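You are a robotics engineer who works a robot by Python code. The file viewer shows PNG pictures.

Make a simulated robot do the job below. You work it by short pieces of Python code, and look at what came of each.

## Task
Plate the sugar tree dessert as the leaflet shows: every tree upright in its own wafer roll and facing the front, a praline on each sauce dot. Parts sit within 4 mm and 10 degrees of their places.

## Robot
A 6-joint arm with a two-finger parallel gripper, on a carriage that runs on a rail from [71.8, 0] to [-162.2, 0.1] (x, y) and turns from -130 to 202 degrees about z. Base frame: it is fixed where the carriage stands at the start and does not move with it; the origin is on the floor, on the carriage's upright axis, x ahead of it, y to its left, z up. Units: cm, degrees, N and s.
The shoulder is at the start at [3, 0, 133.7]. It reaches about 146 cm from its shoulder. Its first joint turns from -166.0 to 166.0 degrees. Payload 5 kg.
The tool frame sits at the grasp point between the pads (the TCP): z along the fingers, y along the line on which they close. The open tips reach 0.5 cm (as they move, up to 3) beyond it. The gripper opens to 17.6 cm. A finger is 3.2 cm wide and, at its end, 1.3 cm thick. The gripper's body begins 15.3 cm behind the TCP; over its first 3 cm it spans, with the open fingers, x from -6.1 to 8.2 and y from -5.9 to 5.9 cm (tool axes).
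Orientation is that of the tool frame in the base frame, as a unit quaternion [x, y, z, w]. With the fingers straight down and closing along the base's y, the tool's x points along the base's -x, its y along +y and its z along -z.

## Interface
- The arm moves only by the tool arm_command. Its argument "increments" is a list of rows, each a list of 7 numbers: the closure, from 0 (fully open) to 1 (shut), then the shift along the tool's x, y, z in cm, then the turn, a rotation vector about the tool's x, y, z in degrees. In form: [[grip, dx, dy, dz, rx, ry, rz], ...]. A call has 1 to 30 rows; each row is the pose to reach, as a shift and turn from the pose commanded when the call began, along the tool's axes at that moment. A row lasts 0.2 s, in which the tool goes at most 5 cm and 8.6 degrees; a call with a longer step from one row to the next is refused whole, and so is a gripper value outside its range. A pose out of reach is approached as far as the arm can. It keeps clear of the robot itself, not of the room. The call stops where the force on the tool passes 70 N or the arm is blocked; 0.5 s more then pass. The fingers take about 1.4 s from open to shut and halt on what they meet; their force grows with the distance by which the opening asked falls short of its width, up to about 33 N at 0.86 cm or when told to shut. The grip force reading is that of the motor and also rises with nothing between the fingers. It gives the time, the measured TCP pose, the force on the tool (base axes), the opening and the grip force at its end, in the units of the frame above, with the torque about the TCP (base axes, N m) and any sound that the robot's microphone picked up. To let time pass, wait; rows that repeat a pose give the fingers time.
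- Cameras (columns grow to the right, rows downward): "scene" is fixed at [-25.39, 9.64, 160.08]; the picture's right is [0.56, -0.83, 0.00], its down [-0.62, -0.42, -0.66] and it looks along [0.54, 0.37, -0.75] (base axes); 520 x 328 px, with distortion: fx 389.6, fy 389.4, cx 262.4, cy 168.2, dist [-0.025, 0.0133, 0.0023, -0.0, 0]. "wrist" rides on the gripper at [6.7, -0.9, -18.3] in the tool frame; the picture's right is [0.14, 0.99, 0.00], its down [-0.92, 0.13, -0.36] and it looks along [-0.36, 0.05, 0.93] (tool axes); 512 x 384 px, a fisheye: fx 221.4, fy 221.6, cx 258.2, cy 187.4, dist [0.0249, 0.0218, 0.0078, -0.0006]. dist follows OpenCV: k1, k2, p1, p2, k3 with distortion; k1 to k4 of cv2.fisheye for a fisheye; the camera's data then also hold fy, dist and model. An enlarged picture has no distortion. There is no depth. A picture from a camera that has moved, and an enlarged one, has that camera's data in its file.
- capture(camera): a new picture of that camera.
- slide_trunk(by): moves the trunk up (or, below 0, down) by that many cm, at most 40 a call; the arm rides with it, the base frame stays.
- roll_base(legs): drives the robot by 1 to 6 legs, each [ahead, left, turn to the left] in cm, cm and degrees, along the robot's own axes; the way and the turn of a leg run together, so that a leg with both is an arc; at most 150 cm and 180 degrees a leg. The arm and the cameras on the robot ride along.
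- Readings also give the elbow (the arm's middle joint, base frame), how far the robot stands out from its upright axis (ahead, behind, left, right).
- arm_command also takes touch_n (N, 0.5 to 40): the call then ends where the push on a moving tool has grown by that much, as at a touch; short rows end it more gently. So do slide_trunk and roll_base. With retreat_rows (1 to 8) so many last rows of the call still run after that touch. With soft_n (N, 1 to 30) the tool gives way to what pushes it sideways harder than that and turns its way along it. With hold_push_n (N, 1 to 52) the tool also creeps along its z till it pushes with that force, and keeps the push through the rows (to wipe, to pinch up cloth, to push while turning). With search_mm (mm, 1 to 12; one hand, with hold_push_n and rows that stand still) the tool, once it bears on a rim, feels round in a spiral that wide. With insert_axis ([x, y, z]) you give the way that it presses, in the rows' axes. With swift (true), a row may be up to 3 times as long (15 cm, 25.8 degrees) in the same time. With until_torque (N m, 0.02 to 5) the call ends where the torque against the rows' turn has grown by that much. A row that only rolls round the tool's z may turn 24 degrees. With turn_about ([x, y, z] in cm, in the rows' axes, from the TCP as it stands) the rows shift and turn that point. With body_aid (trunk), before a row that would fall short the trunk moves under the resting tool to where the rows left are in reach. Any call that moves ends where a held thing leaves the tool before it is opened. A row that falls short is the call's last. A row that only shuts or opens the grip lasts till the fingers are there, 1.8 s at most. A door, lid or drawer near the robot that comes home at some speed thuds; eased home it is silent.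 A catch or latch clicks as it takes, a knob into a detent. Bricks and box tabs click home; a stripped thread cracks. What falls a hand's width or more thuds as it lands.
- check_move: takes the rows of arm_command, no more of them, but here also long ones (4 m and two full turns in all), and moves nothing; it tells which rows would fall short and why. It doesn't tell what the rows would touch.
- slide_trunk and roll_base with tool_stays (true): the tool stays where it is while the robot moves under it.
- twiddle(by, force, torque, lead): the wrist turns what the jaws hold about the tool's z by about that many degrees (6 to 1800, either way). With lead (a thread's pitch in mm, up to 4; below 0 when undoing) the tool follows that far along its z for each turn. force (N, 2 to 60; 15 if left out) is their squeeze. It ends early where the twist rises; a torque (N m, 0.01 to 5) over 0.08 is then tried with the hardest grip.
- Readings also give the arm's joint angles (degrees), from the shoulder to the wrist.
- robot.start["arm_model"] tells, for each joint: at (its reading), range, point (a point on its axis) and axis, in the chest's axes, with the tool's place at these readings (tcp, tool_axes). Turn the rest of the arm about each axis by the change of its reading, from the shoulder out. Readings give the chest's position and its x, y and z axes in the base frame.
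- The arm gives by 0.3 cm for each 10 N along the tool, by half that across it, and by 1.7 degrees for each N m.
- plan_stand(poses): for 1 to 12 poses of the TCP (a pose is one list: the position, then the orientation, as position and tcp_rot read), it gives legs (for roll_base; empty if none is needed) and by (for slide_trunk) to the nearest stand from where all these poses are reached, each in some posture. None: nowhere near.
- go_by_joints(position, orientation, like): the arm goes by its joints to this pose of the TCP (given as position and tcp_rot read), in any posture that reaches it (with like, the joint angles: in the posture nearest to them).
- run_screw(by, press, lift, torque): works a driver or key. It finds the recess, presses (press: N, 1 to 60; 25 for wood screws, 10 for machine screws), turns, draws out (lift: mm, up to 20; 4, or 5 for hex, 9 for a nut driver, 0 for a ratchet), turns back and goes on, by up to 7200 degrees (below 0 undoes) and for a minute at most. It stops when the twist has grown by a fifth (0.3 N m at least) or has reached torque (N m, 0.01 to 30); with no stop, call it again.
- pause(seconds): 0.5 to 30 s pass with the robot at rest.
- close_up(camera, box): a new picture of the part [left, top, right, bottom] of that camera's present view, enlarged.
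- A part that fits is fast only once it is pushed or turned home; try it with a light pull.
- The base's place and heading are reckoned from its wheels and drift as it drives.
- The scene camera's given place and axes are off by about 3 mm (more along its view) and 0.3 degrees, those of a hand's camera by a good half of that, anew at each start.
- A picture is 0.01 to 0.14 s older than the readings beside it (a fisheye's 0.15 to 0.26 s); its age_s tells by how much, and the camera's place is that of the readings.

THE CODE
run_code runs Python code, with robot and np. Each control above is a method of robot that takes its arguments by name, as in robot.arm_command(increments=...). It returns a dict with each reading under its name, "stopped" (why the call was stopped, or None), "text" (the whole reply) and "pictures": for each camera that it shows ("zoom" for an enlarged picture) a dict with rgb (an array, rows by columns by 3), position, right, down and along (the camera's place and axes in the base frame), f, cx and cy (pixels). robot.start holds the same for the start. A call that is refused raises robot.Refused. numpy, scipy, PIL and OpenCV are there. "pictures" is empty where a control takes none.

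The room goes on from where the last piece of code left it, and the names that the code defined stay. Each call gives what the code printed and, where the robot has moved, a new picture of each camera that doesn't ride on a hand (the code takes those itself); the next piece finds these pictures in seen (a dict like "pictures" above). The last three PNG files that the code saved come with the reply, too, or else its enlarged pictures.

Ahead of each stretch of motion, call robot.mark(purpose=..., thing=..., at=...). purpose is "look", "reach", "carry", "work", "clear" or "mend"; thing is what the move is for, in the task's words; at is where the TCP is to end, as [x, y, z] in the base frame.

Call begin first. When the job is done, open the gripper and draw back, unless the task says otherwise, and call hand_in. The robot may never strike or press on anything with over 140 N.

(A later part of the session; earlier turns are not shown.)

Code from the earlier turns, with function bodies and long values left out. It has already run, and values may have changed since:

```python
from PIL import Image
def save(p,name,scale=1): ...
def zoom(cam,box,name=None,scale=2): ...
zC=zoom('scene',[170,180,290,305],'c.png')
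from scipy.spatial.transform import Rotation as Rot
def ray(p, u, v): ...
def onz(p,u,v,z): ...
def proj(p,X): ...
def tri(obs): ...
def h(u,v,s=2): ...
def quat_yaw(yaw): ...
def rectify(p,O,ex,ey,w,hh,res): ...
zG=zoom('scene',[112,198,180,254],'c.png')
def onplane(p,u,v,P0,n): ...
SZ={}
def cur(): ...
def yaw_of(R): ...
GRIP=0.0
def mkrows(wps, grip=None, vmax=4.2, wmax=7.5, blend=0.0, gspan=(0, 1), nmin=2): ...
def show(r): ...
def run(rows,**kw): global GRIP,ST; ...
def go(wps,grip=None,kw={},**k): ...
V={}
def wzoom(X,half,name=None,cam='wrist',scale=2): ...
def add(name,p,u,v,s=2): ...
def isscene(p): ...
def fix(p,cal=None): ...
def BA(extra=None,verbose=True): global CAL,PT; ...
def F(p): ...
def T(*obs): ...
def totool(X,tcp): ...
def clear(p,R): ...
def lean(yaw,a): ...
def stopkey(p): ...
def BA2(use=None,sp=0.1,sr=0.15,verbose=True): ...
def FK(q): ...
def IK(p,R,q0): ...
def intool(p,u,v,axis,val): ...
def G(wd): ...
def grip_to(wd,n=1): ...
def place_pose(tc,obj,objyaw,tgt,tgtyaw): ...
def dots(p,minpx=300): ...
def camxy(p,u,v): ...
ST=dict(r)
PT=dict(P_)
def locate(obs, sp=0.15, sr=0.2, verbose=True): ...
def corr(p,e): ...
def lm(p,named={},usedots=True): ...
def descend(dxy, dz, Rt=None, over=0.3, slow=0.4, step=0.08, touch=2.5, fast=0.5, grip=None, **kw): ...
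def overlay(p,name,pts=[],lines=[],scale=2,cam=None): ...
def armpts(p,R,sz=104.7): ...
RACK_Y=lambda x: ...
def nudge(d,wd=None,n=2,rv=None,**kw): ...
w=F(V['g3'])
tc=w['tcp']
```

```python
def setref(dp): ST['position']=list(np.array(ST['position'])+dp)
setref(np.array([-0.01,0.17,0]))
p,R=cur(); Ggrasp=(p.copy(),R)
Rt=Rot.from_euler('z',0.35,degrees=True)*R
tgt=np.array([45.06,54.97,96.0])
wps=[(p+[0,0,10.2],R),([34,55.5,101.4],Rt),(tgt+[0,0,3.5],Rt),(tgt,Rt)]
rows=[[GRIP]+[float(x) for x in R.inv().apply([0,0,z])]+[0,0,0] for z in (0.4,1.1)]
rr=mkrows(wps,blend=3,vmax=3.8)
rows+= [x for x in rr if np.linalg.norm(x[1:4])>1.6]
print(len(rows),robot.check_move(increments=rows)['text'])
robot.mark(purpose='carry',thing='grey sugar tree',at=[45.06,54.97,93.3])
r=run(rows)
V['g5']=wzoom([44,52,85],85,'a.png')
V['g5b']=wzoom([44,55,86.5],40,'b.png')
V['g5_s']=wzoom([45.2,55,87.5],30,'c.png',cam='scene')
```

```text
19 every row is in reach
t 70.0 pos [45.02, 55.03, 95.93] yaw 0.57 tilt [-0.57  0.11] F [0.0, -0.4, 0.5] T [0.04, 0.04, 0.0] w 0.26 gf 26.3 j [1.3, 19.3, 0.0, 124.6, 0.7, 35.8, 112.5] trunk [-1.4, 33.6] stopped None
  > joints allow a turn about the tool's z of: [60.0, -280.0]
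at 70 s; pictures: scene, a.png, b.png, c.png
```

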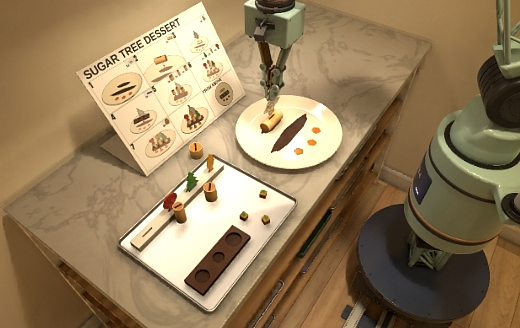

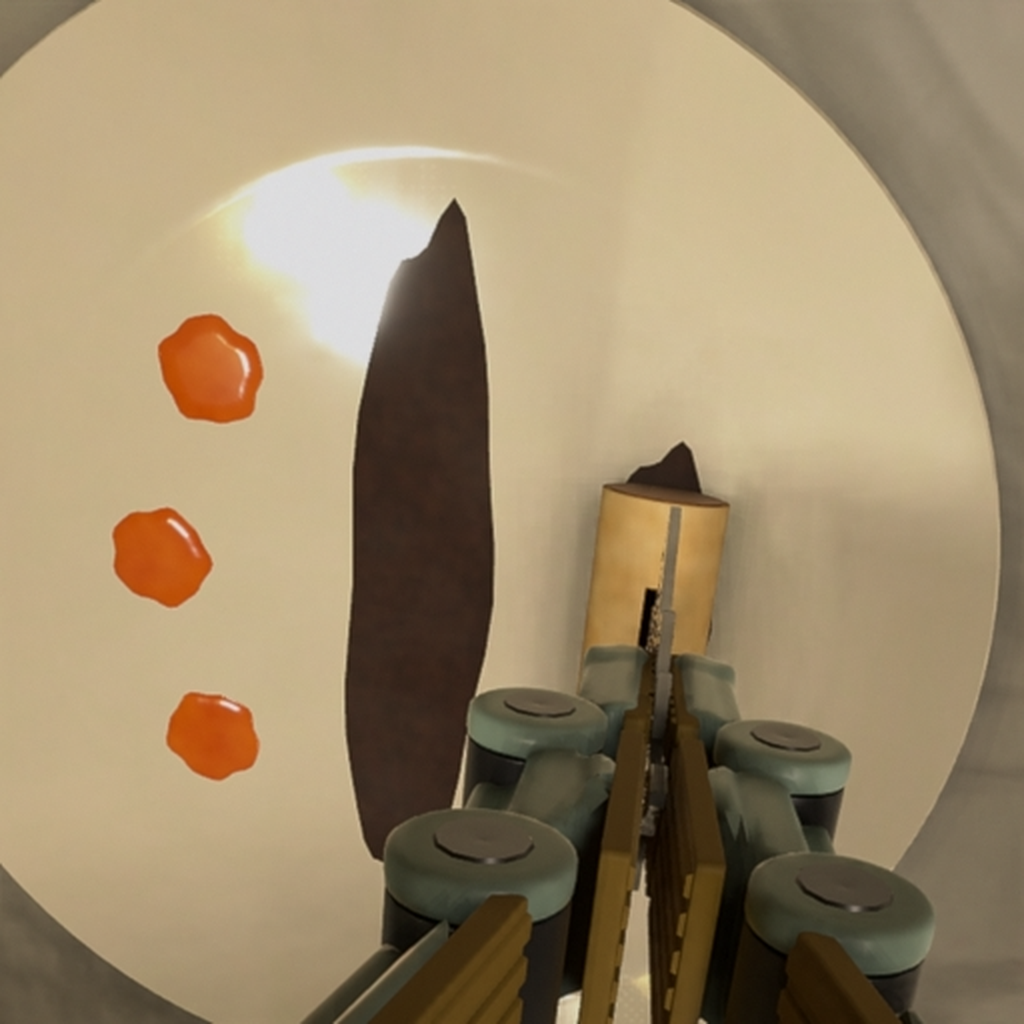

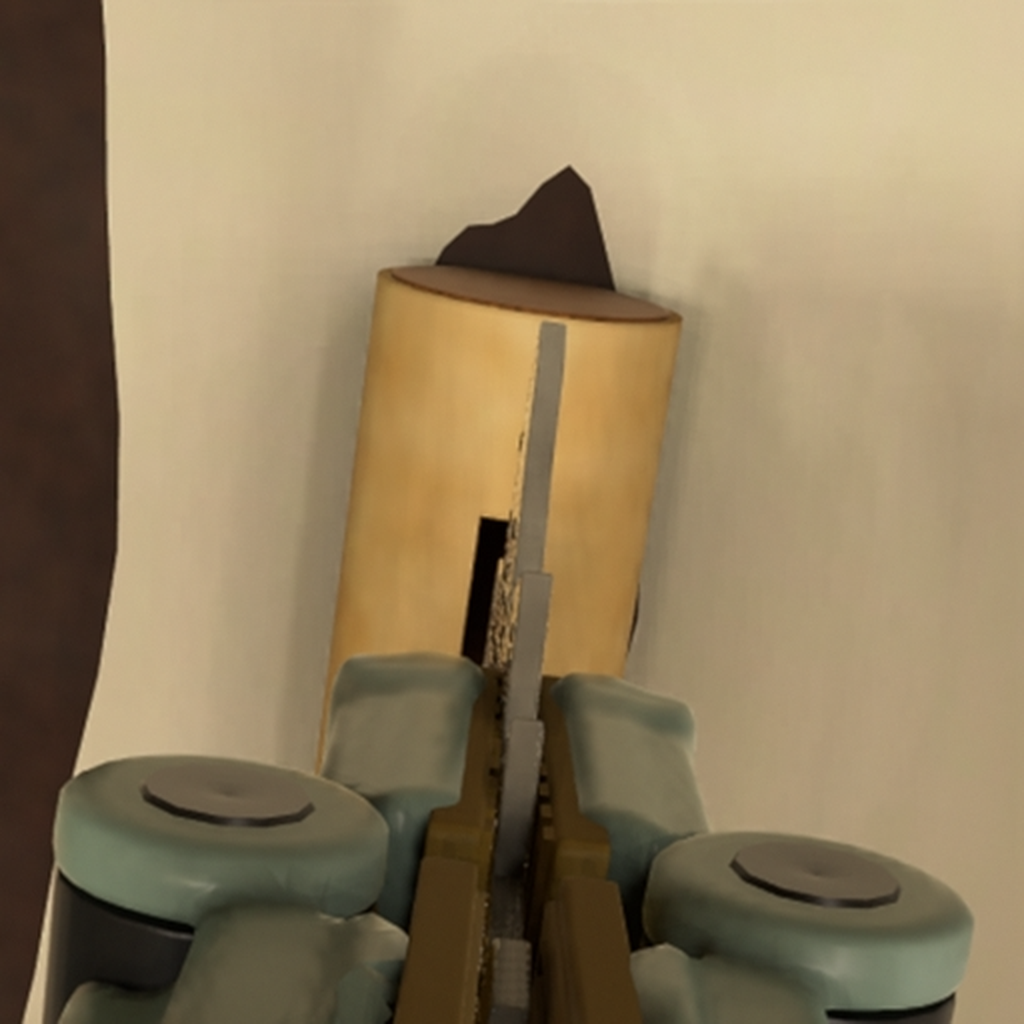

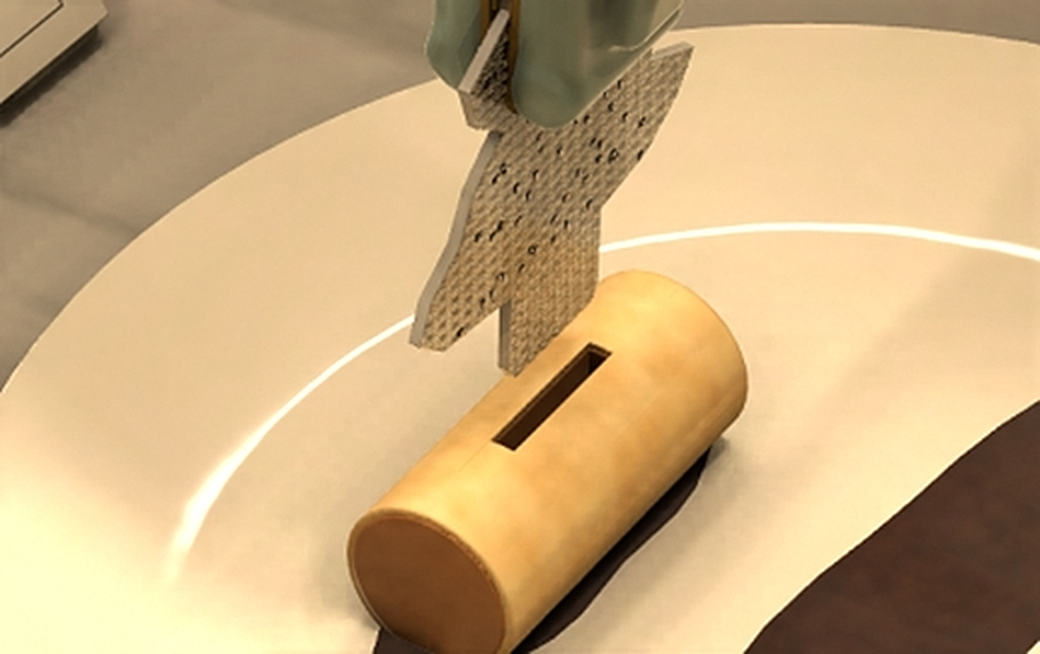

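```python
e=locate(lm(V['g5'],dict(ShortL=(683,441),LongL=(455,199))))
w=corr(V['g5b'],e); s=F(V['g5_s'])
print('slot corner',tri([(w,*h(481,516)),(s,*h(515,451))]),onz(w,*h(481,516),86.12),onz(w,*h(462,655),86.12))
SL=np.array([onz(s,*h(*q),86.12) for q in [(492,440),(515,451),(591,343),(613,354)]]); print(SL,SL.mean(0))
print('wing',tri([(w,*h(541,322)),(s,*h(420,347))]),tri([(w,*h(566,323)),(s,*h(409,339))]))
print('tab',tri([(w,*h(497,560)),(s,*h(510,372))]))
V['g5_s2']=wzoom([45.2,55,87.5],14,'a.png',cam='scene')
V['g5c']=wzoom([43.9,55,87.0],16,'b.png')
yb=tri([(w,*h(541,322)),(s,*h(420,347))])[0][1]
Image.fromarray(rectify(s,np.array([40,yb,85.5]),np.array([1.,0,0]),np.array([0,0,1.]),10,7,0.01)).save('c.png')
```

```text
locate [ 0.06 -0.07 -0.07  0.03  0.2   0.07] res mm [0.17 0.19 0.09 0.04 0.16]
slot corner (array([43.67, 54.72, 86.17]), [0.005, 0.005]) [43.68 54.72 86.12] [45.17 54.74 86.12]
[[43.73 55.2  86.12]
 [43.72 54.74 86.12]
 [46.67 55.19 86.12]
 [46.65 54.74 86.12]] [45.19 54.97 86.12]
wing (array([41.16, 54.9 , 90.11]), [0.005, 0.005]) (array([41.13, 55.11, 90.19]), [0.006, 0.006])
tab (array([43.78, 54.91, 87.7 ]), [0.003, 0.003])
at 70 s; pictures: a.png, b.png, c.png
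```

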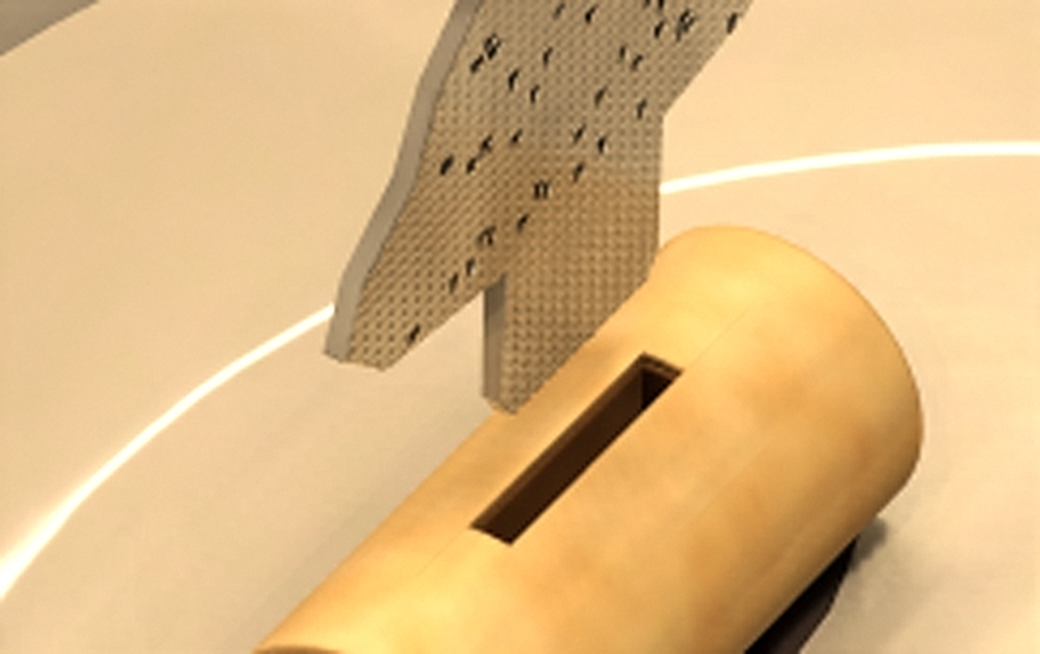

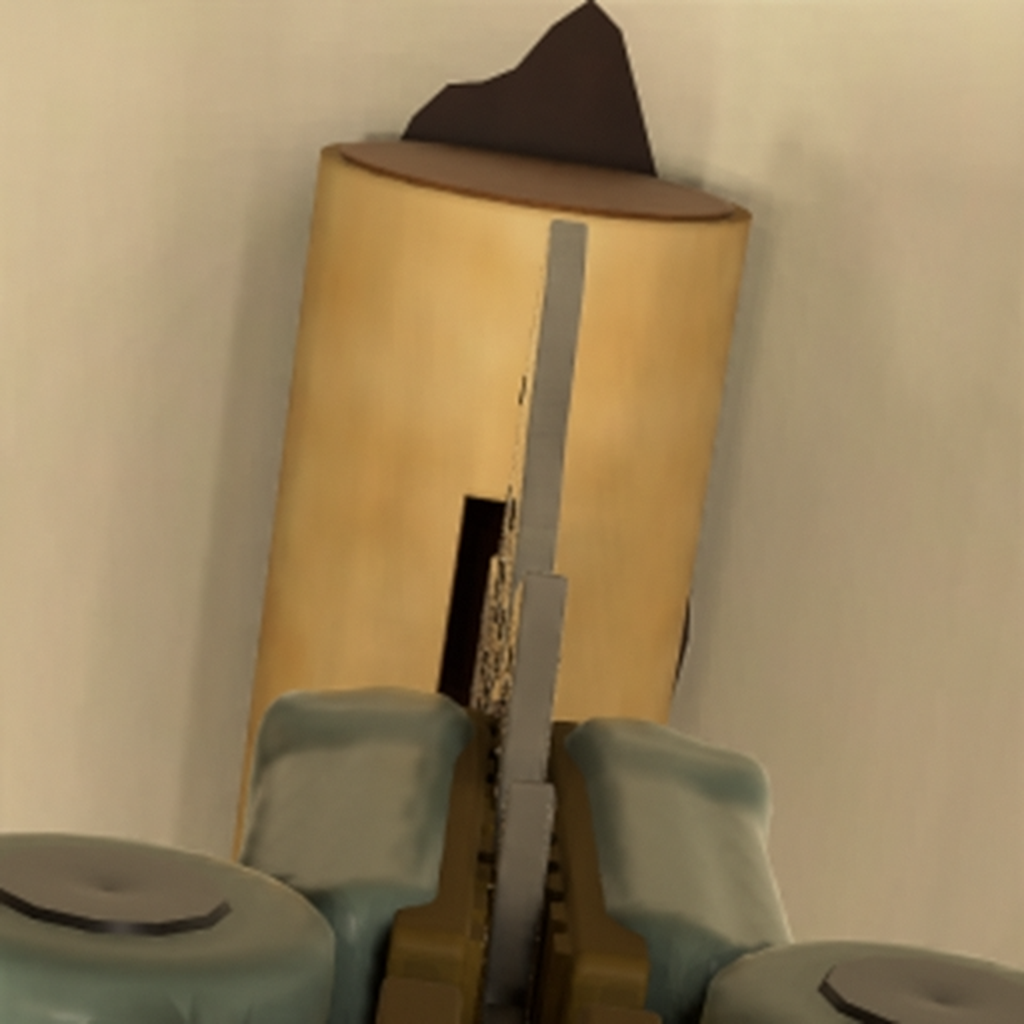

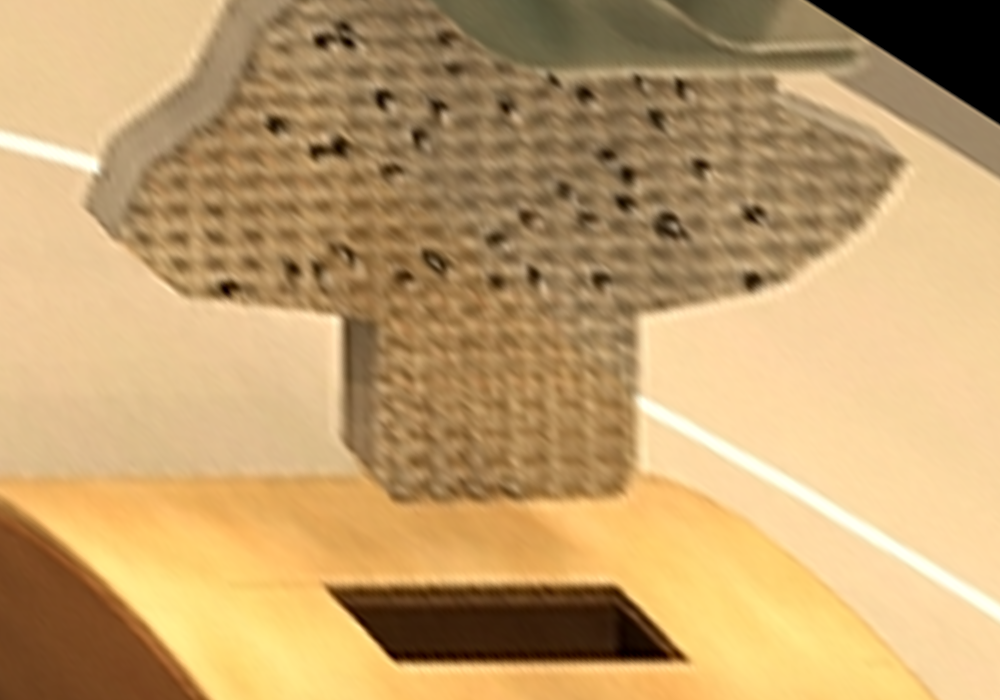

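```python
r=nudge([0.10,-0.075,-1.08],n=3)
V['g6']=wzoom([44,52,85],85)
V['g6b']=wzoom([43.9,55,86.5],26,'a.png')
V['g6_s']=wzoom([45.2,55,87],14,'b.png',cam='scene')
```

```text
t 71.0 pos [45.12, 55.02, 94.69] yaw 0.57 tilt [-0.57  0.11] F [0.0, 1.0, -0.1] T [-0.01, 0.0, 0.01] w 0.26 gf 27.2 j [1.4, 20.0, 0.0, 125.2, 0.7, 34.4, 112.4] trunk [-1.4, 33.6] stopped None
  > joints allow a turn about the tool's z of: [60.0, -280.0]
at 71 s; pictures: scene, a.png, b.png
```

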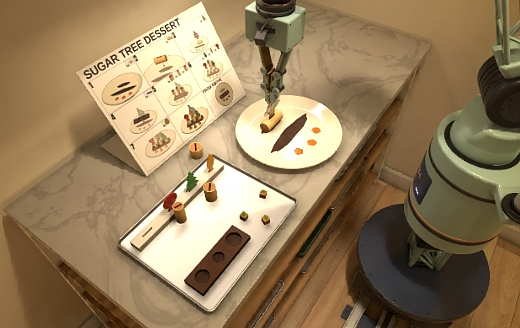

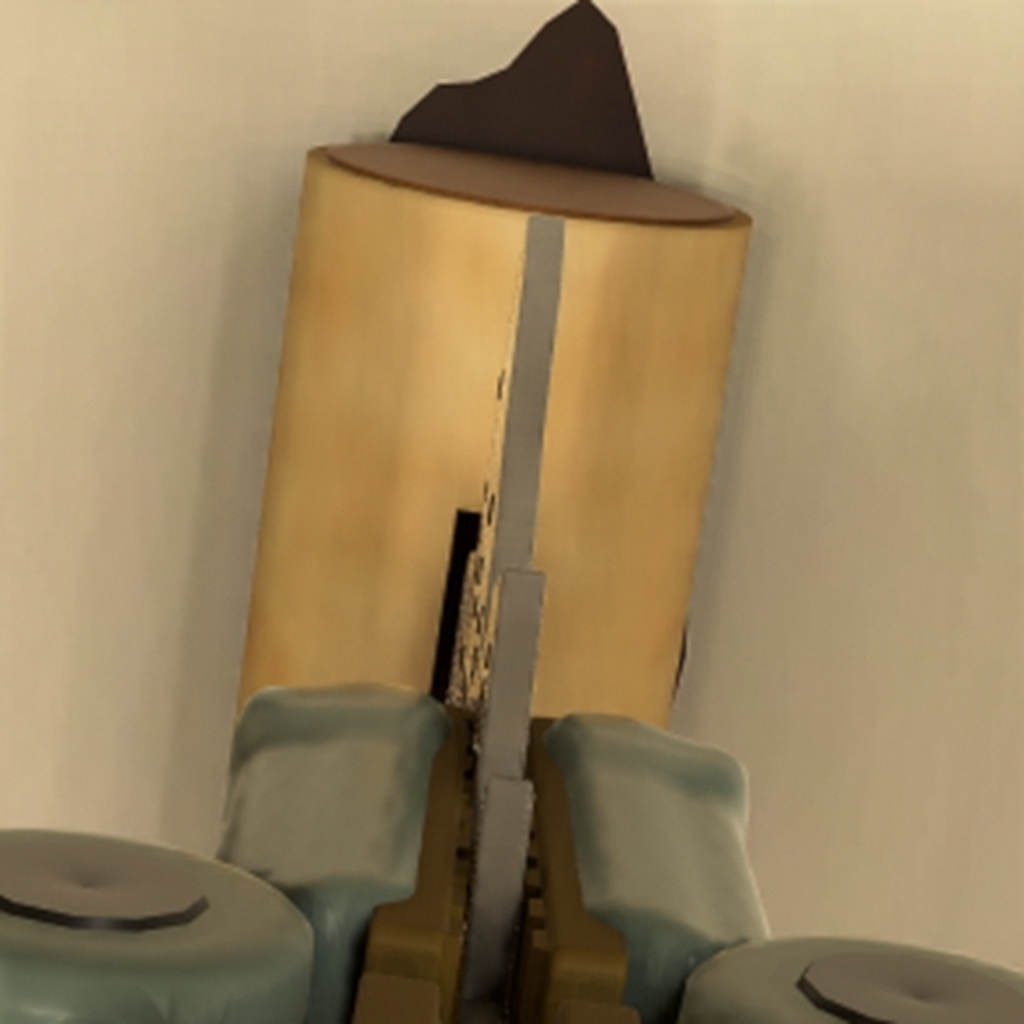

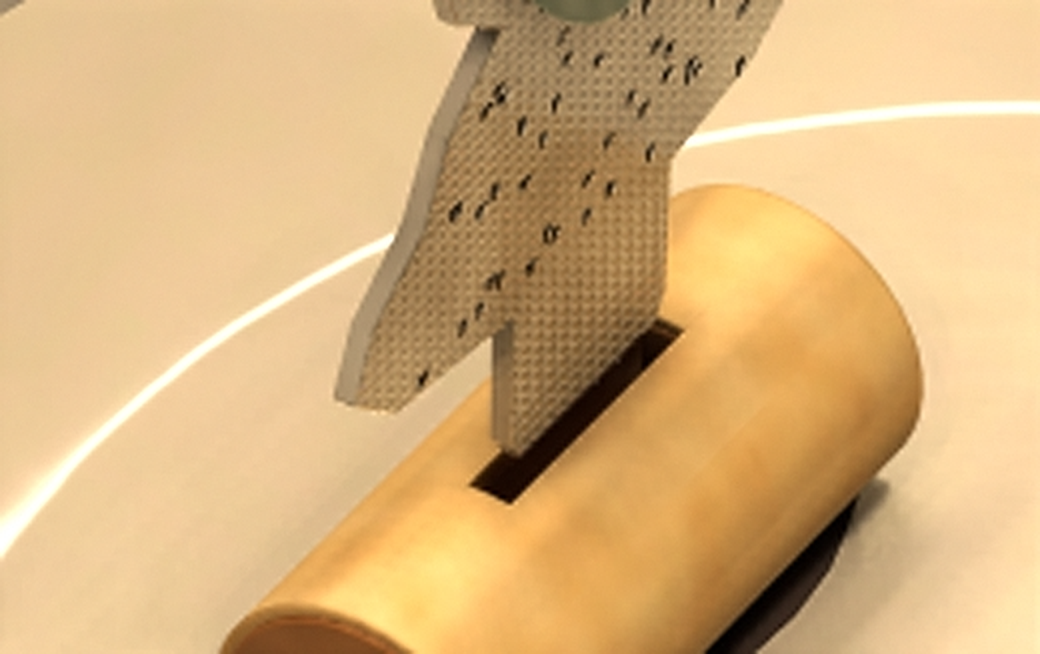

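```python
s=F(V['g6_s'])
print([onplane(s,*h(*q),[0,54.84,0],[0,1,0]) for q in [(511,435),(517,457),(666,290),(512,322)]])
def sink(zs,dxy=(0,0),touch=2.5):
    p0,R0=cur()
    rows=[[GRIP]+[float(x) for x in R0.inv().apply([dxy[0],dxy[1],-z])]+[0,0,0] for z in zs]
    r=run(rows,touch_n=touch); print('went down',p0[2]-r['position'][2]); return r
r=sink([0.15,0.3,0.45,0.65,0.9,1.15,1.4,1.55,1.67,1.77,1.86,1.94,2.02,2.1,2.18,2.26,2.34])
V['g7b']=wzoom([43.9,55,86.5],26,'a.png')
V['g7_s']=wzoom([45.2,55,87],22,'b.png',cam='scene')
```

```text
[array([43.85, 54.84, 86.81]), array([43.96, 54.84, 86.46]), array([46.46, 54.84, 86.72]), array([43.82, 54.84, 88.21])]
t 73.9 pos [45.0, 54.91, 93.12] yaw 0.57 tilt [-0.57  0.11] F [0.4, -0.4, 0.2] T [-0.03, 0.01, 0.02] w 0.26 gf 26.7 j [1.3, 21.4, 0.0, 126.0, 0.7, 32.3, 112.4] trunk [-1.4, 33.6] stopped stopped in row 12: the force on the tool changed by as much as was asked; the commanded pose now lies on the row's line, as far along as the tool got
  > joints allow a turn about the tool's z of: [60.0, -280.0]
  > stopped in row 12: the force on the tool changed by as much as was asked; the commanded pose now lies on the row's line, as far along as the tool got
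went down 1.5699999999999932
at 74 s; pictures: scene, a.png, b.png
```

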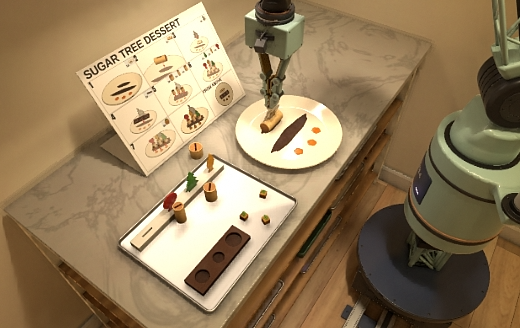

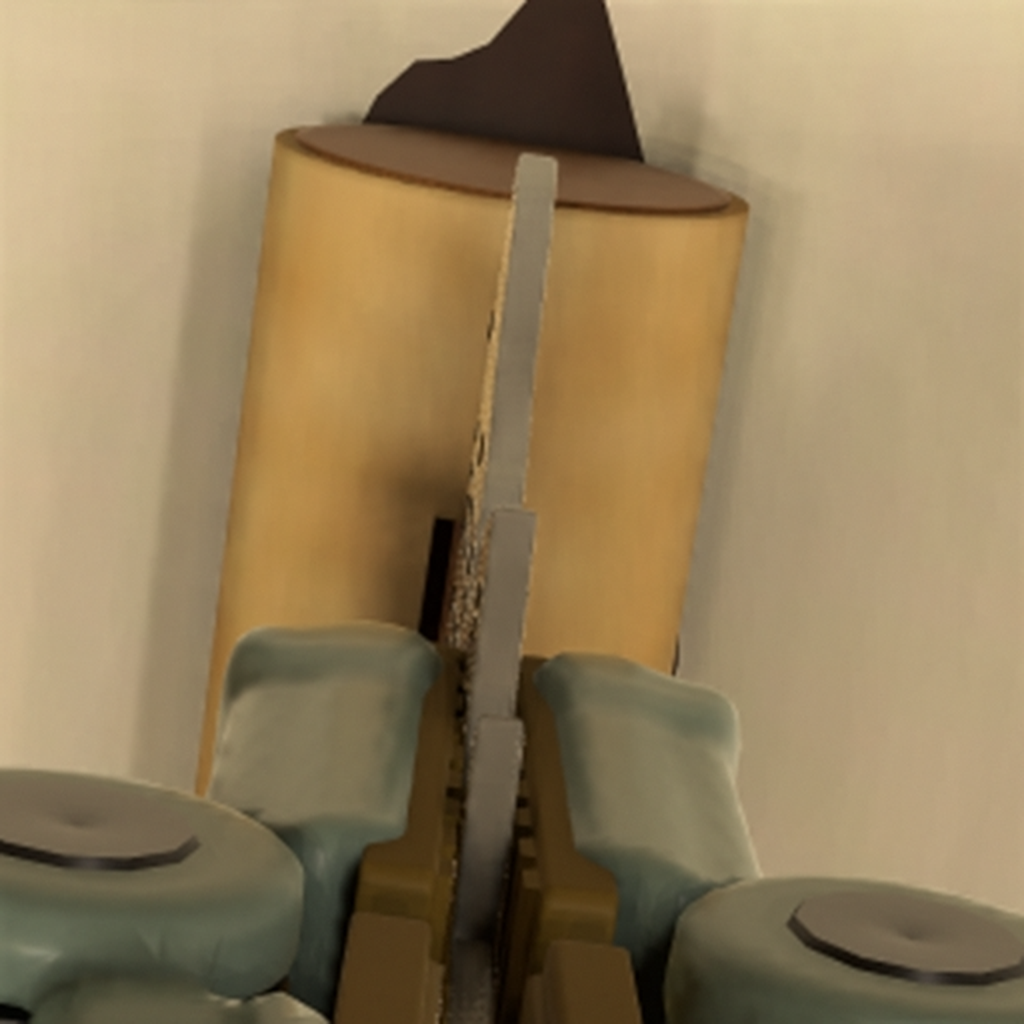

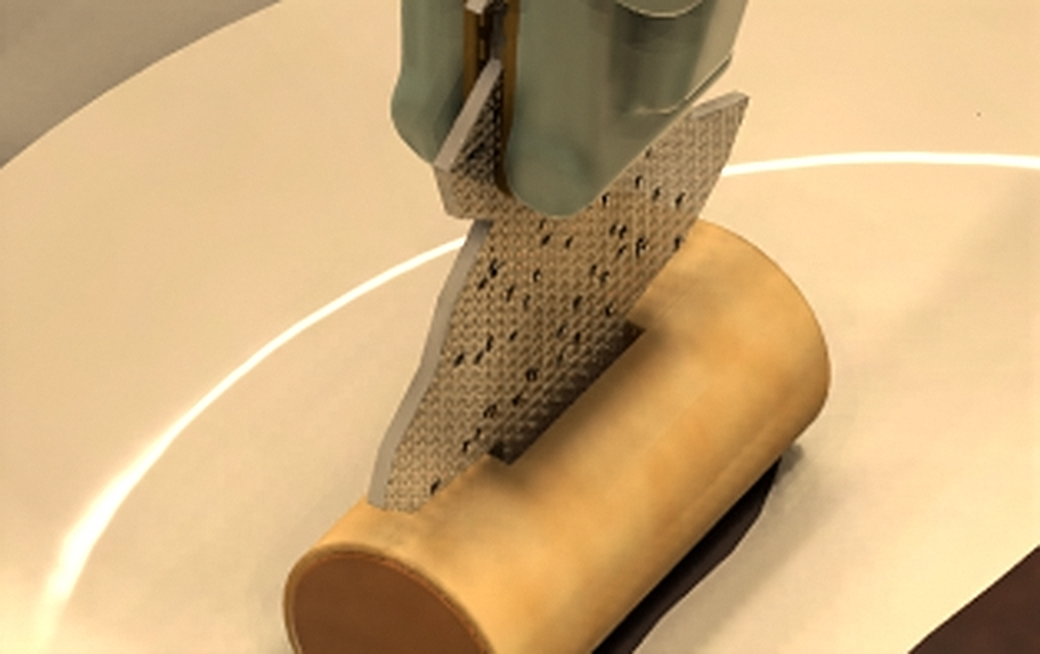

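```python
s=F(V['g7_s'])
wz=onplane(s,*h(385,507),[0,54.82,0],[0,1,0]); print('wing',wz,'tab bottom',wz[2]-2.61,'depth',86.12-(wz[2]-2.61))
if 86.12-(wz[2]-2.61)>1.25:
    robot.mark(purpose='clear',thing='grey sugar tree',at=[45.0,54.9,101])
    r=run([[G(wd),0,0,0,0,0,0] for wd in (0.45,1.0,3.2)])
    V['g8']=wzoom([44.5,55,88],50,'a.png')
    V['g8_s']=wzoom([45.2,55,88.5],32,'b.png',cam='scene')
```

```text
wing [41.1  54.82 87.33] tab bottom 84.72077614004974 depth 1.3992238599502684
t 75.5 pos [45.21, 54.89, 93.09] yaw 0.57 tilt [-0.57  0.23] F [0.4, 0.4, 0.4] T [0.01, -0.01, -0.04] w 3.21 gf 0.1 j [1.3, 21.4, 0.0, 126.1, 0.8, 32.2, 112.4] trunk [-1.4, 33.6] stopped None
  > mean force: [0.16, 0.11, 0.13]
  > joints allow a turn about the tool's z of: [60.0, -280.0]
at 76 s; pictures: scene, a.png, b.png
```

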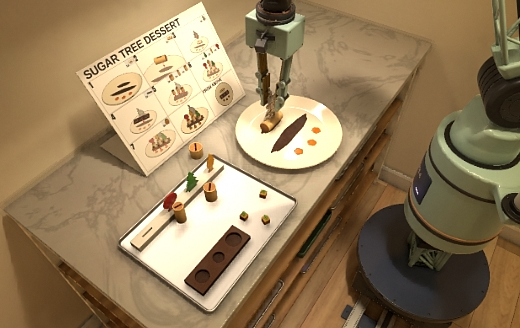

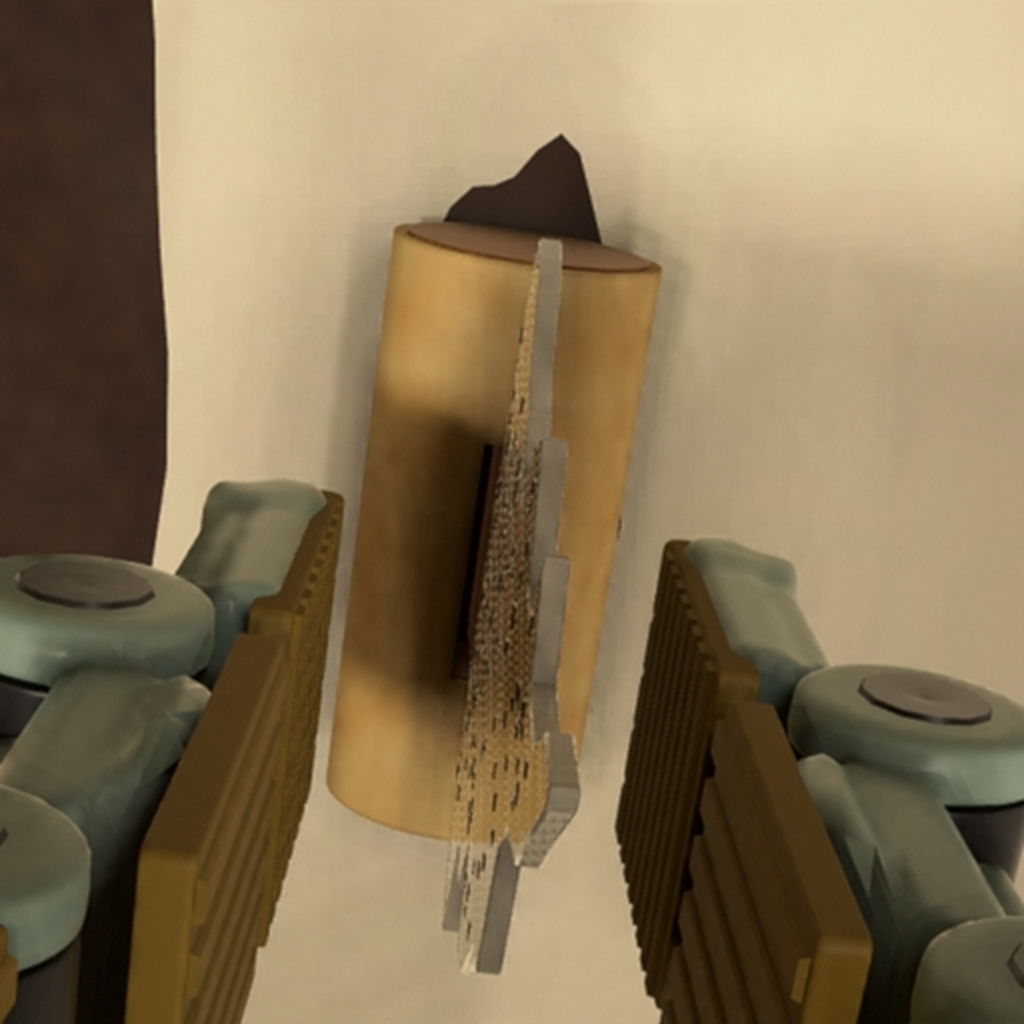

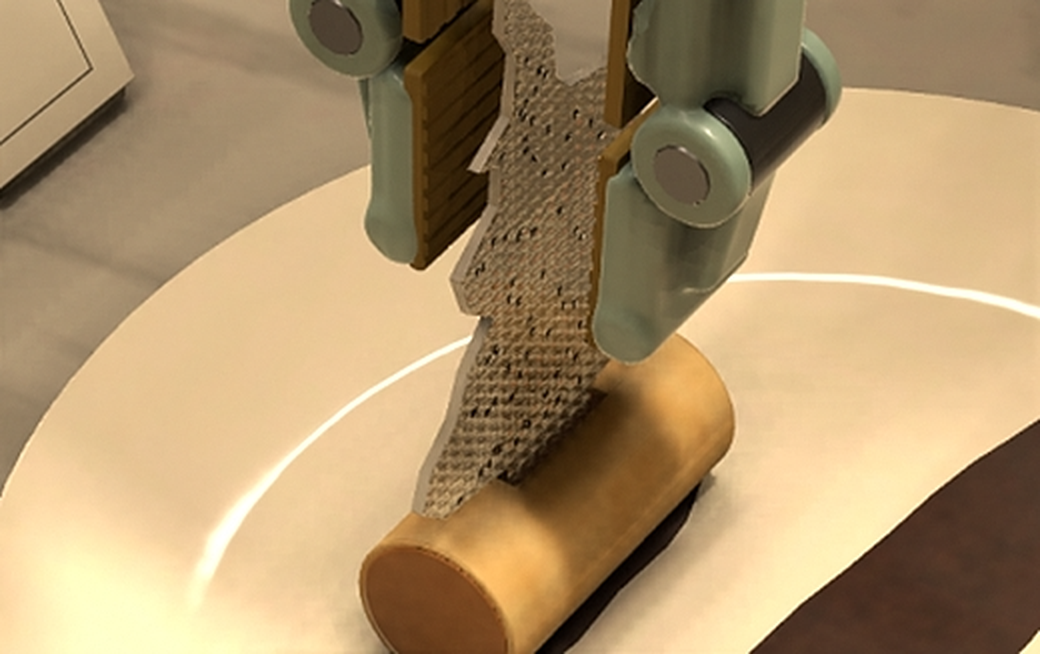

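```python
s=F(zC)
BC=np.array([onz(s,*h(*q),83.8) for q in [(533,235),(628,291),(381,597),(279,526)]]); print(BC,BC.mean(0))
SZ['bar']=zoom('scene',[180,218,275,305])
Image.fromarray(rectify(F(SZ['bar']),np.array([-10,34,83.8]),np.array([1.,0,0]),np.array([0,1.,0]),28,13,0.02)).save('a.png')
w=F(V['g1'])
for q in [(300,183),(100,155),(300,205),(300,235)]: print('rim',onz(w,*h(*q),83.4),onz(w,*h(*q),82.4))
Image.fromarray(rectify(F(V['p3_pral']),np.array([5,34,84.0]),np.array([1.,0,0]),np.array([0,1.,0]),22,13,0.02)).save('b.png')
print(onplane(F(SZ['orange']),*h(801,555),PT['rFR'],[0,1,0]), onplane(F(zG),*h(457,629),PT['rFL'],[0,1,0]))
```

```text
[[11.01 43.09 83.8 ]
 [11.08 37.98 83.8 ]
 [-5.47 37.88 83.8 ]
 [-5.53 43.11 83.8 ]] [ 2.77 40.51 83.8 ]
rim [-7.89 52.25 83.4 ] [-7.87 52.12 82.4 ]
rim [-7.85 47.98 83.4 ] [-7.83 47.73 82.4 ]
rim [-7.45 52.29 83.4 ] [-7.42 52.17 82.4 ]
rim [-6.84 52.34 83.4 ] [-6.79 52.22 82.4 ]
[24.25 56.04 82.48] [-5.68 56.06 82.69]
at 76 s; pictures: a.png, b.png
```

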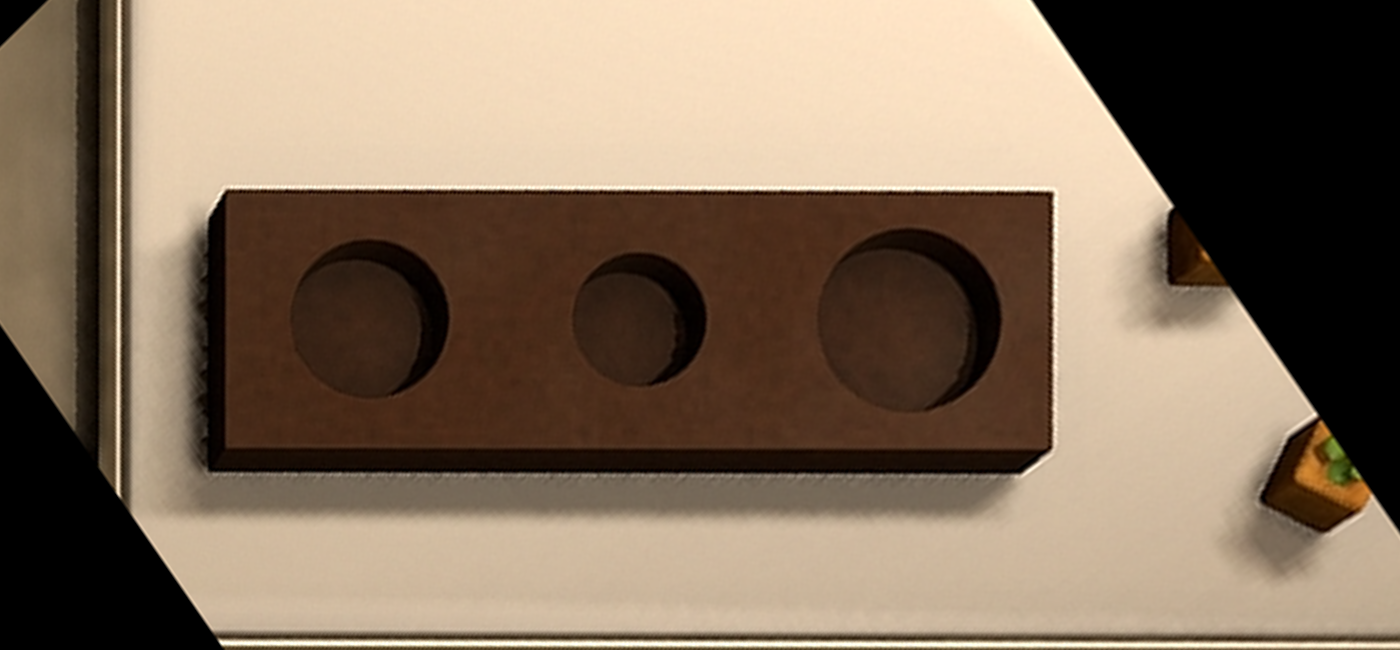

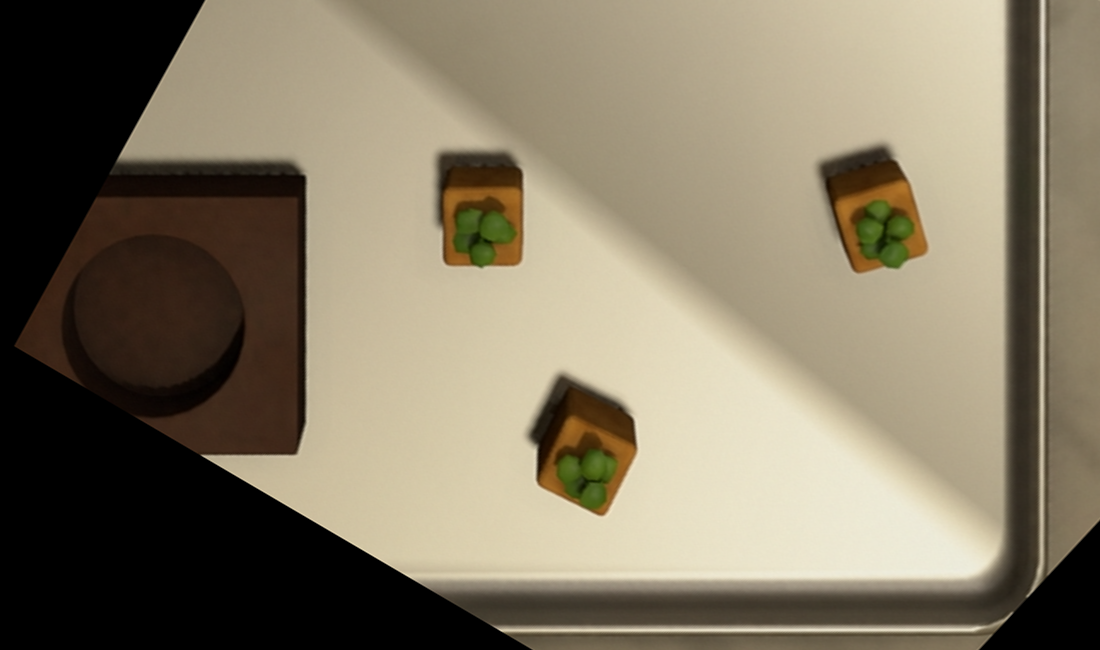

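```python
p,R=cur()
robot.mark(purpose='reach',thing='chocolate bar',at=[2.78,40.52,83.8])
wps=[(p+[0,0,9.5],R),([8,42,95],90),([2.78,40.52,90.5],90),([2.78,40.52,86.3],90)]
rows=mkrows(wps,grip=0.0,gspan=(0.3,0.85),blend=2,vmax=4.2,wmax=7.8); print(len(rows),robot.check_move(increments=rows)['text'])
r=run(rows)
V['b1']=wzoom([2.78,40.52,84],125,'a.png')
SZ['grey_placed']=wzoom([45.2,55,90],32,'b.png',cam='scene')
```

```text
18 every row is in reach
t 79.6 pos [2.85, 40.45, 86.15] yaw 90.33 tilt [ 0.41 -0.24] F [0.2, 0.2, 0.9] T [0.01, 0.01, 0.0] w 17.62 gf 0.1 j [-35.0, 37.5, 0.0, 104.2, 0.0, 38.7, 59.6] trunk [-1.4, 33.6] stopped None
  > joints allow a turn about the tool's z of: [110.0, -230.0]
at 80 s; pictures: scene, a.png, b.png
```

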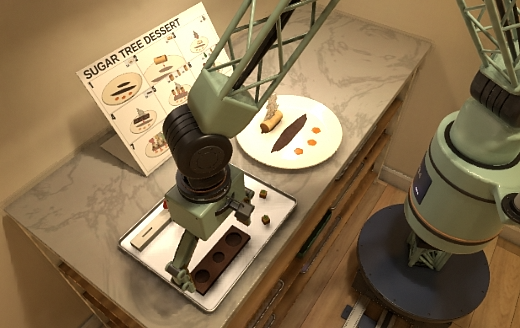

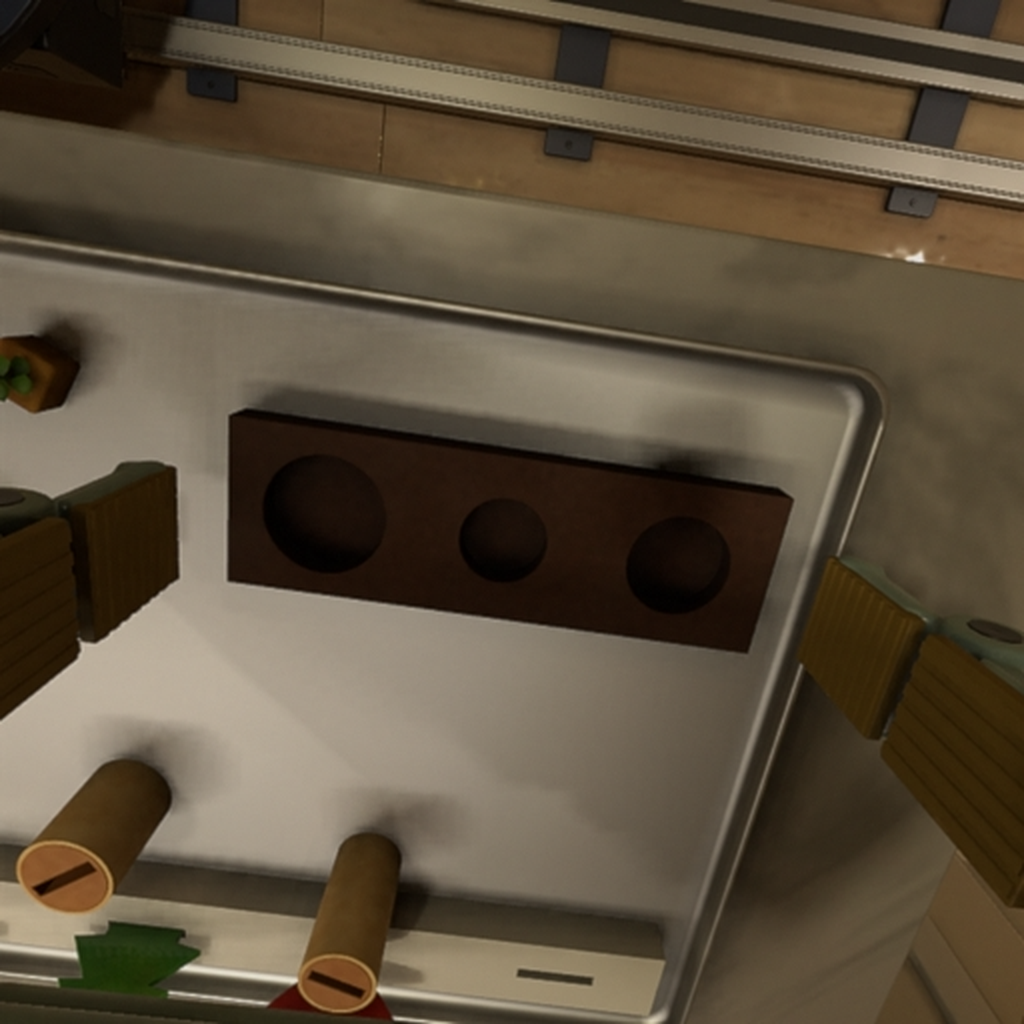

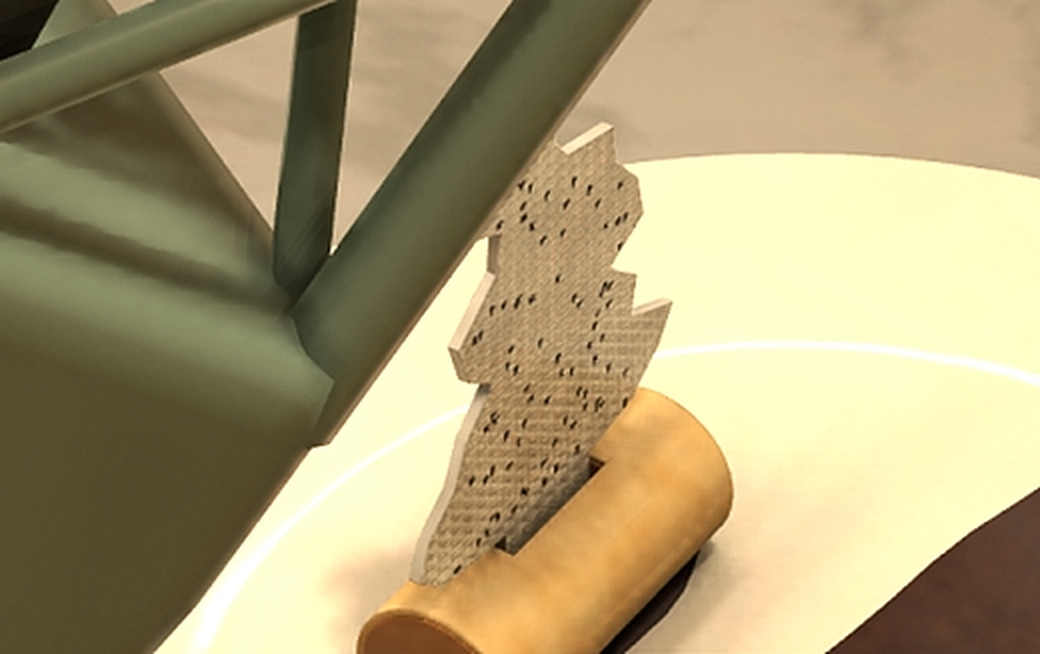

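```python
w=F(V['b1']); tc=w['tcp']
B=np.array([onz(w,*h(*q),83.8) for q in [(228,580),(230,417),(793,498),(748,653)]]); print(B,B.mean(0),totool(B.mean(0),tc))
print(np.linalg.norm(B[0]-B[3]),np.linalg.norm(B[1]-B[2]),np.degrees(np.arctan2(*(B[0]+B[1]-B[2]-B[3])[[1,0]])))
for q in [(176,467),(179,578),(829,559),(797,660)]: print(intool(V['b1'],*q,2,0.5))
V['b1_thin']=wzoom([3,52.3,87],28,'a.png'); V['b1_med']=wzoom([14.5,52,86],28,'b.png')
V['b1_pral']=wzoom([18,41,83.5],40,'c.png')
```

```text
[[11.19 43.12 83.8 ]
 [11.15 38.02 83.8 ]
 [-5.5  38.01 83.8 ]
 [-5.54 43.24 83.8 ]] [ 2.82 40.6  83.8 ] [-0.16  0.04  2.35]
16.732396598977477 16.64958368965034 -0.18084598347331893
[ 1.34 -9.02  0.5 ]
[-1.89 -9.03  0.5 ]
[1.2  9.08 0.5 ]
[-2.03  9.1   0.5 ]
at 80 s; pictures: a.png, b.png, c.png
```

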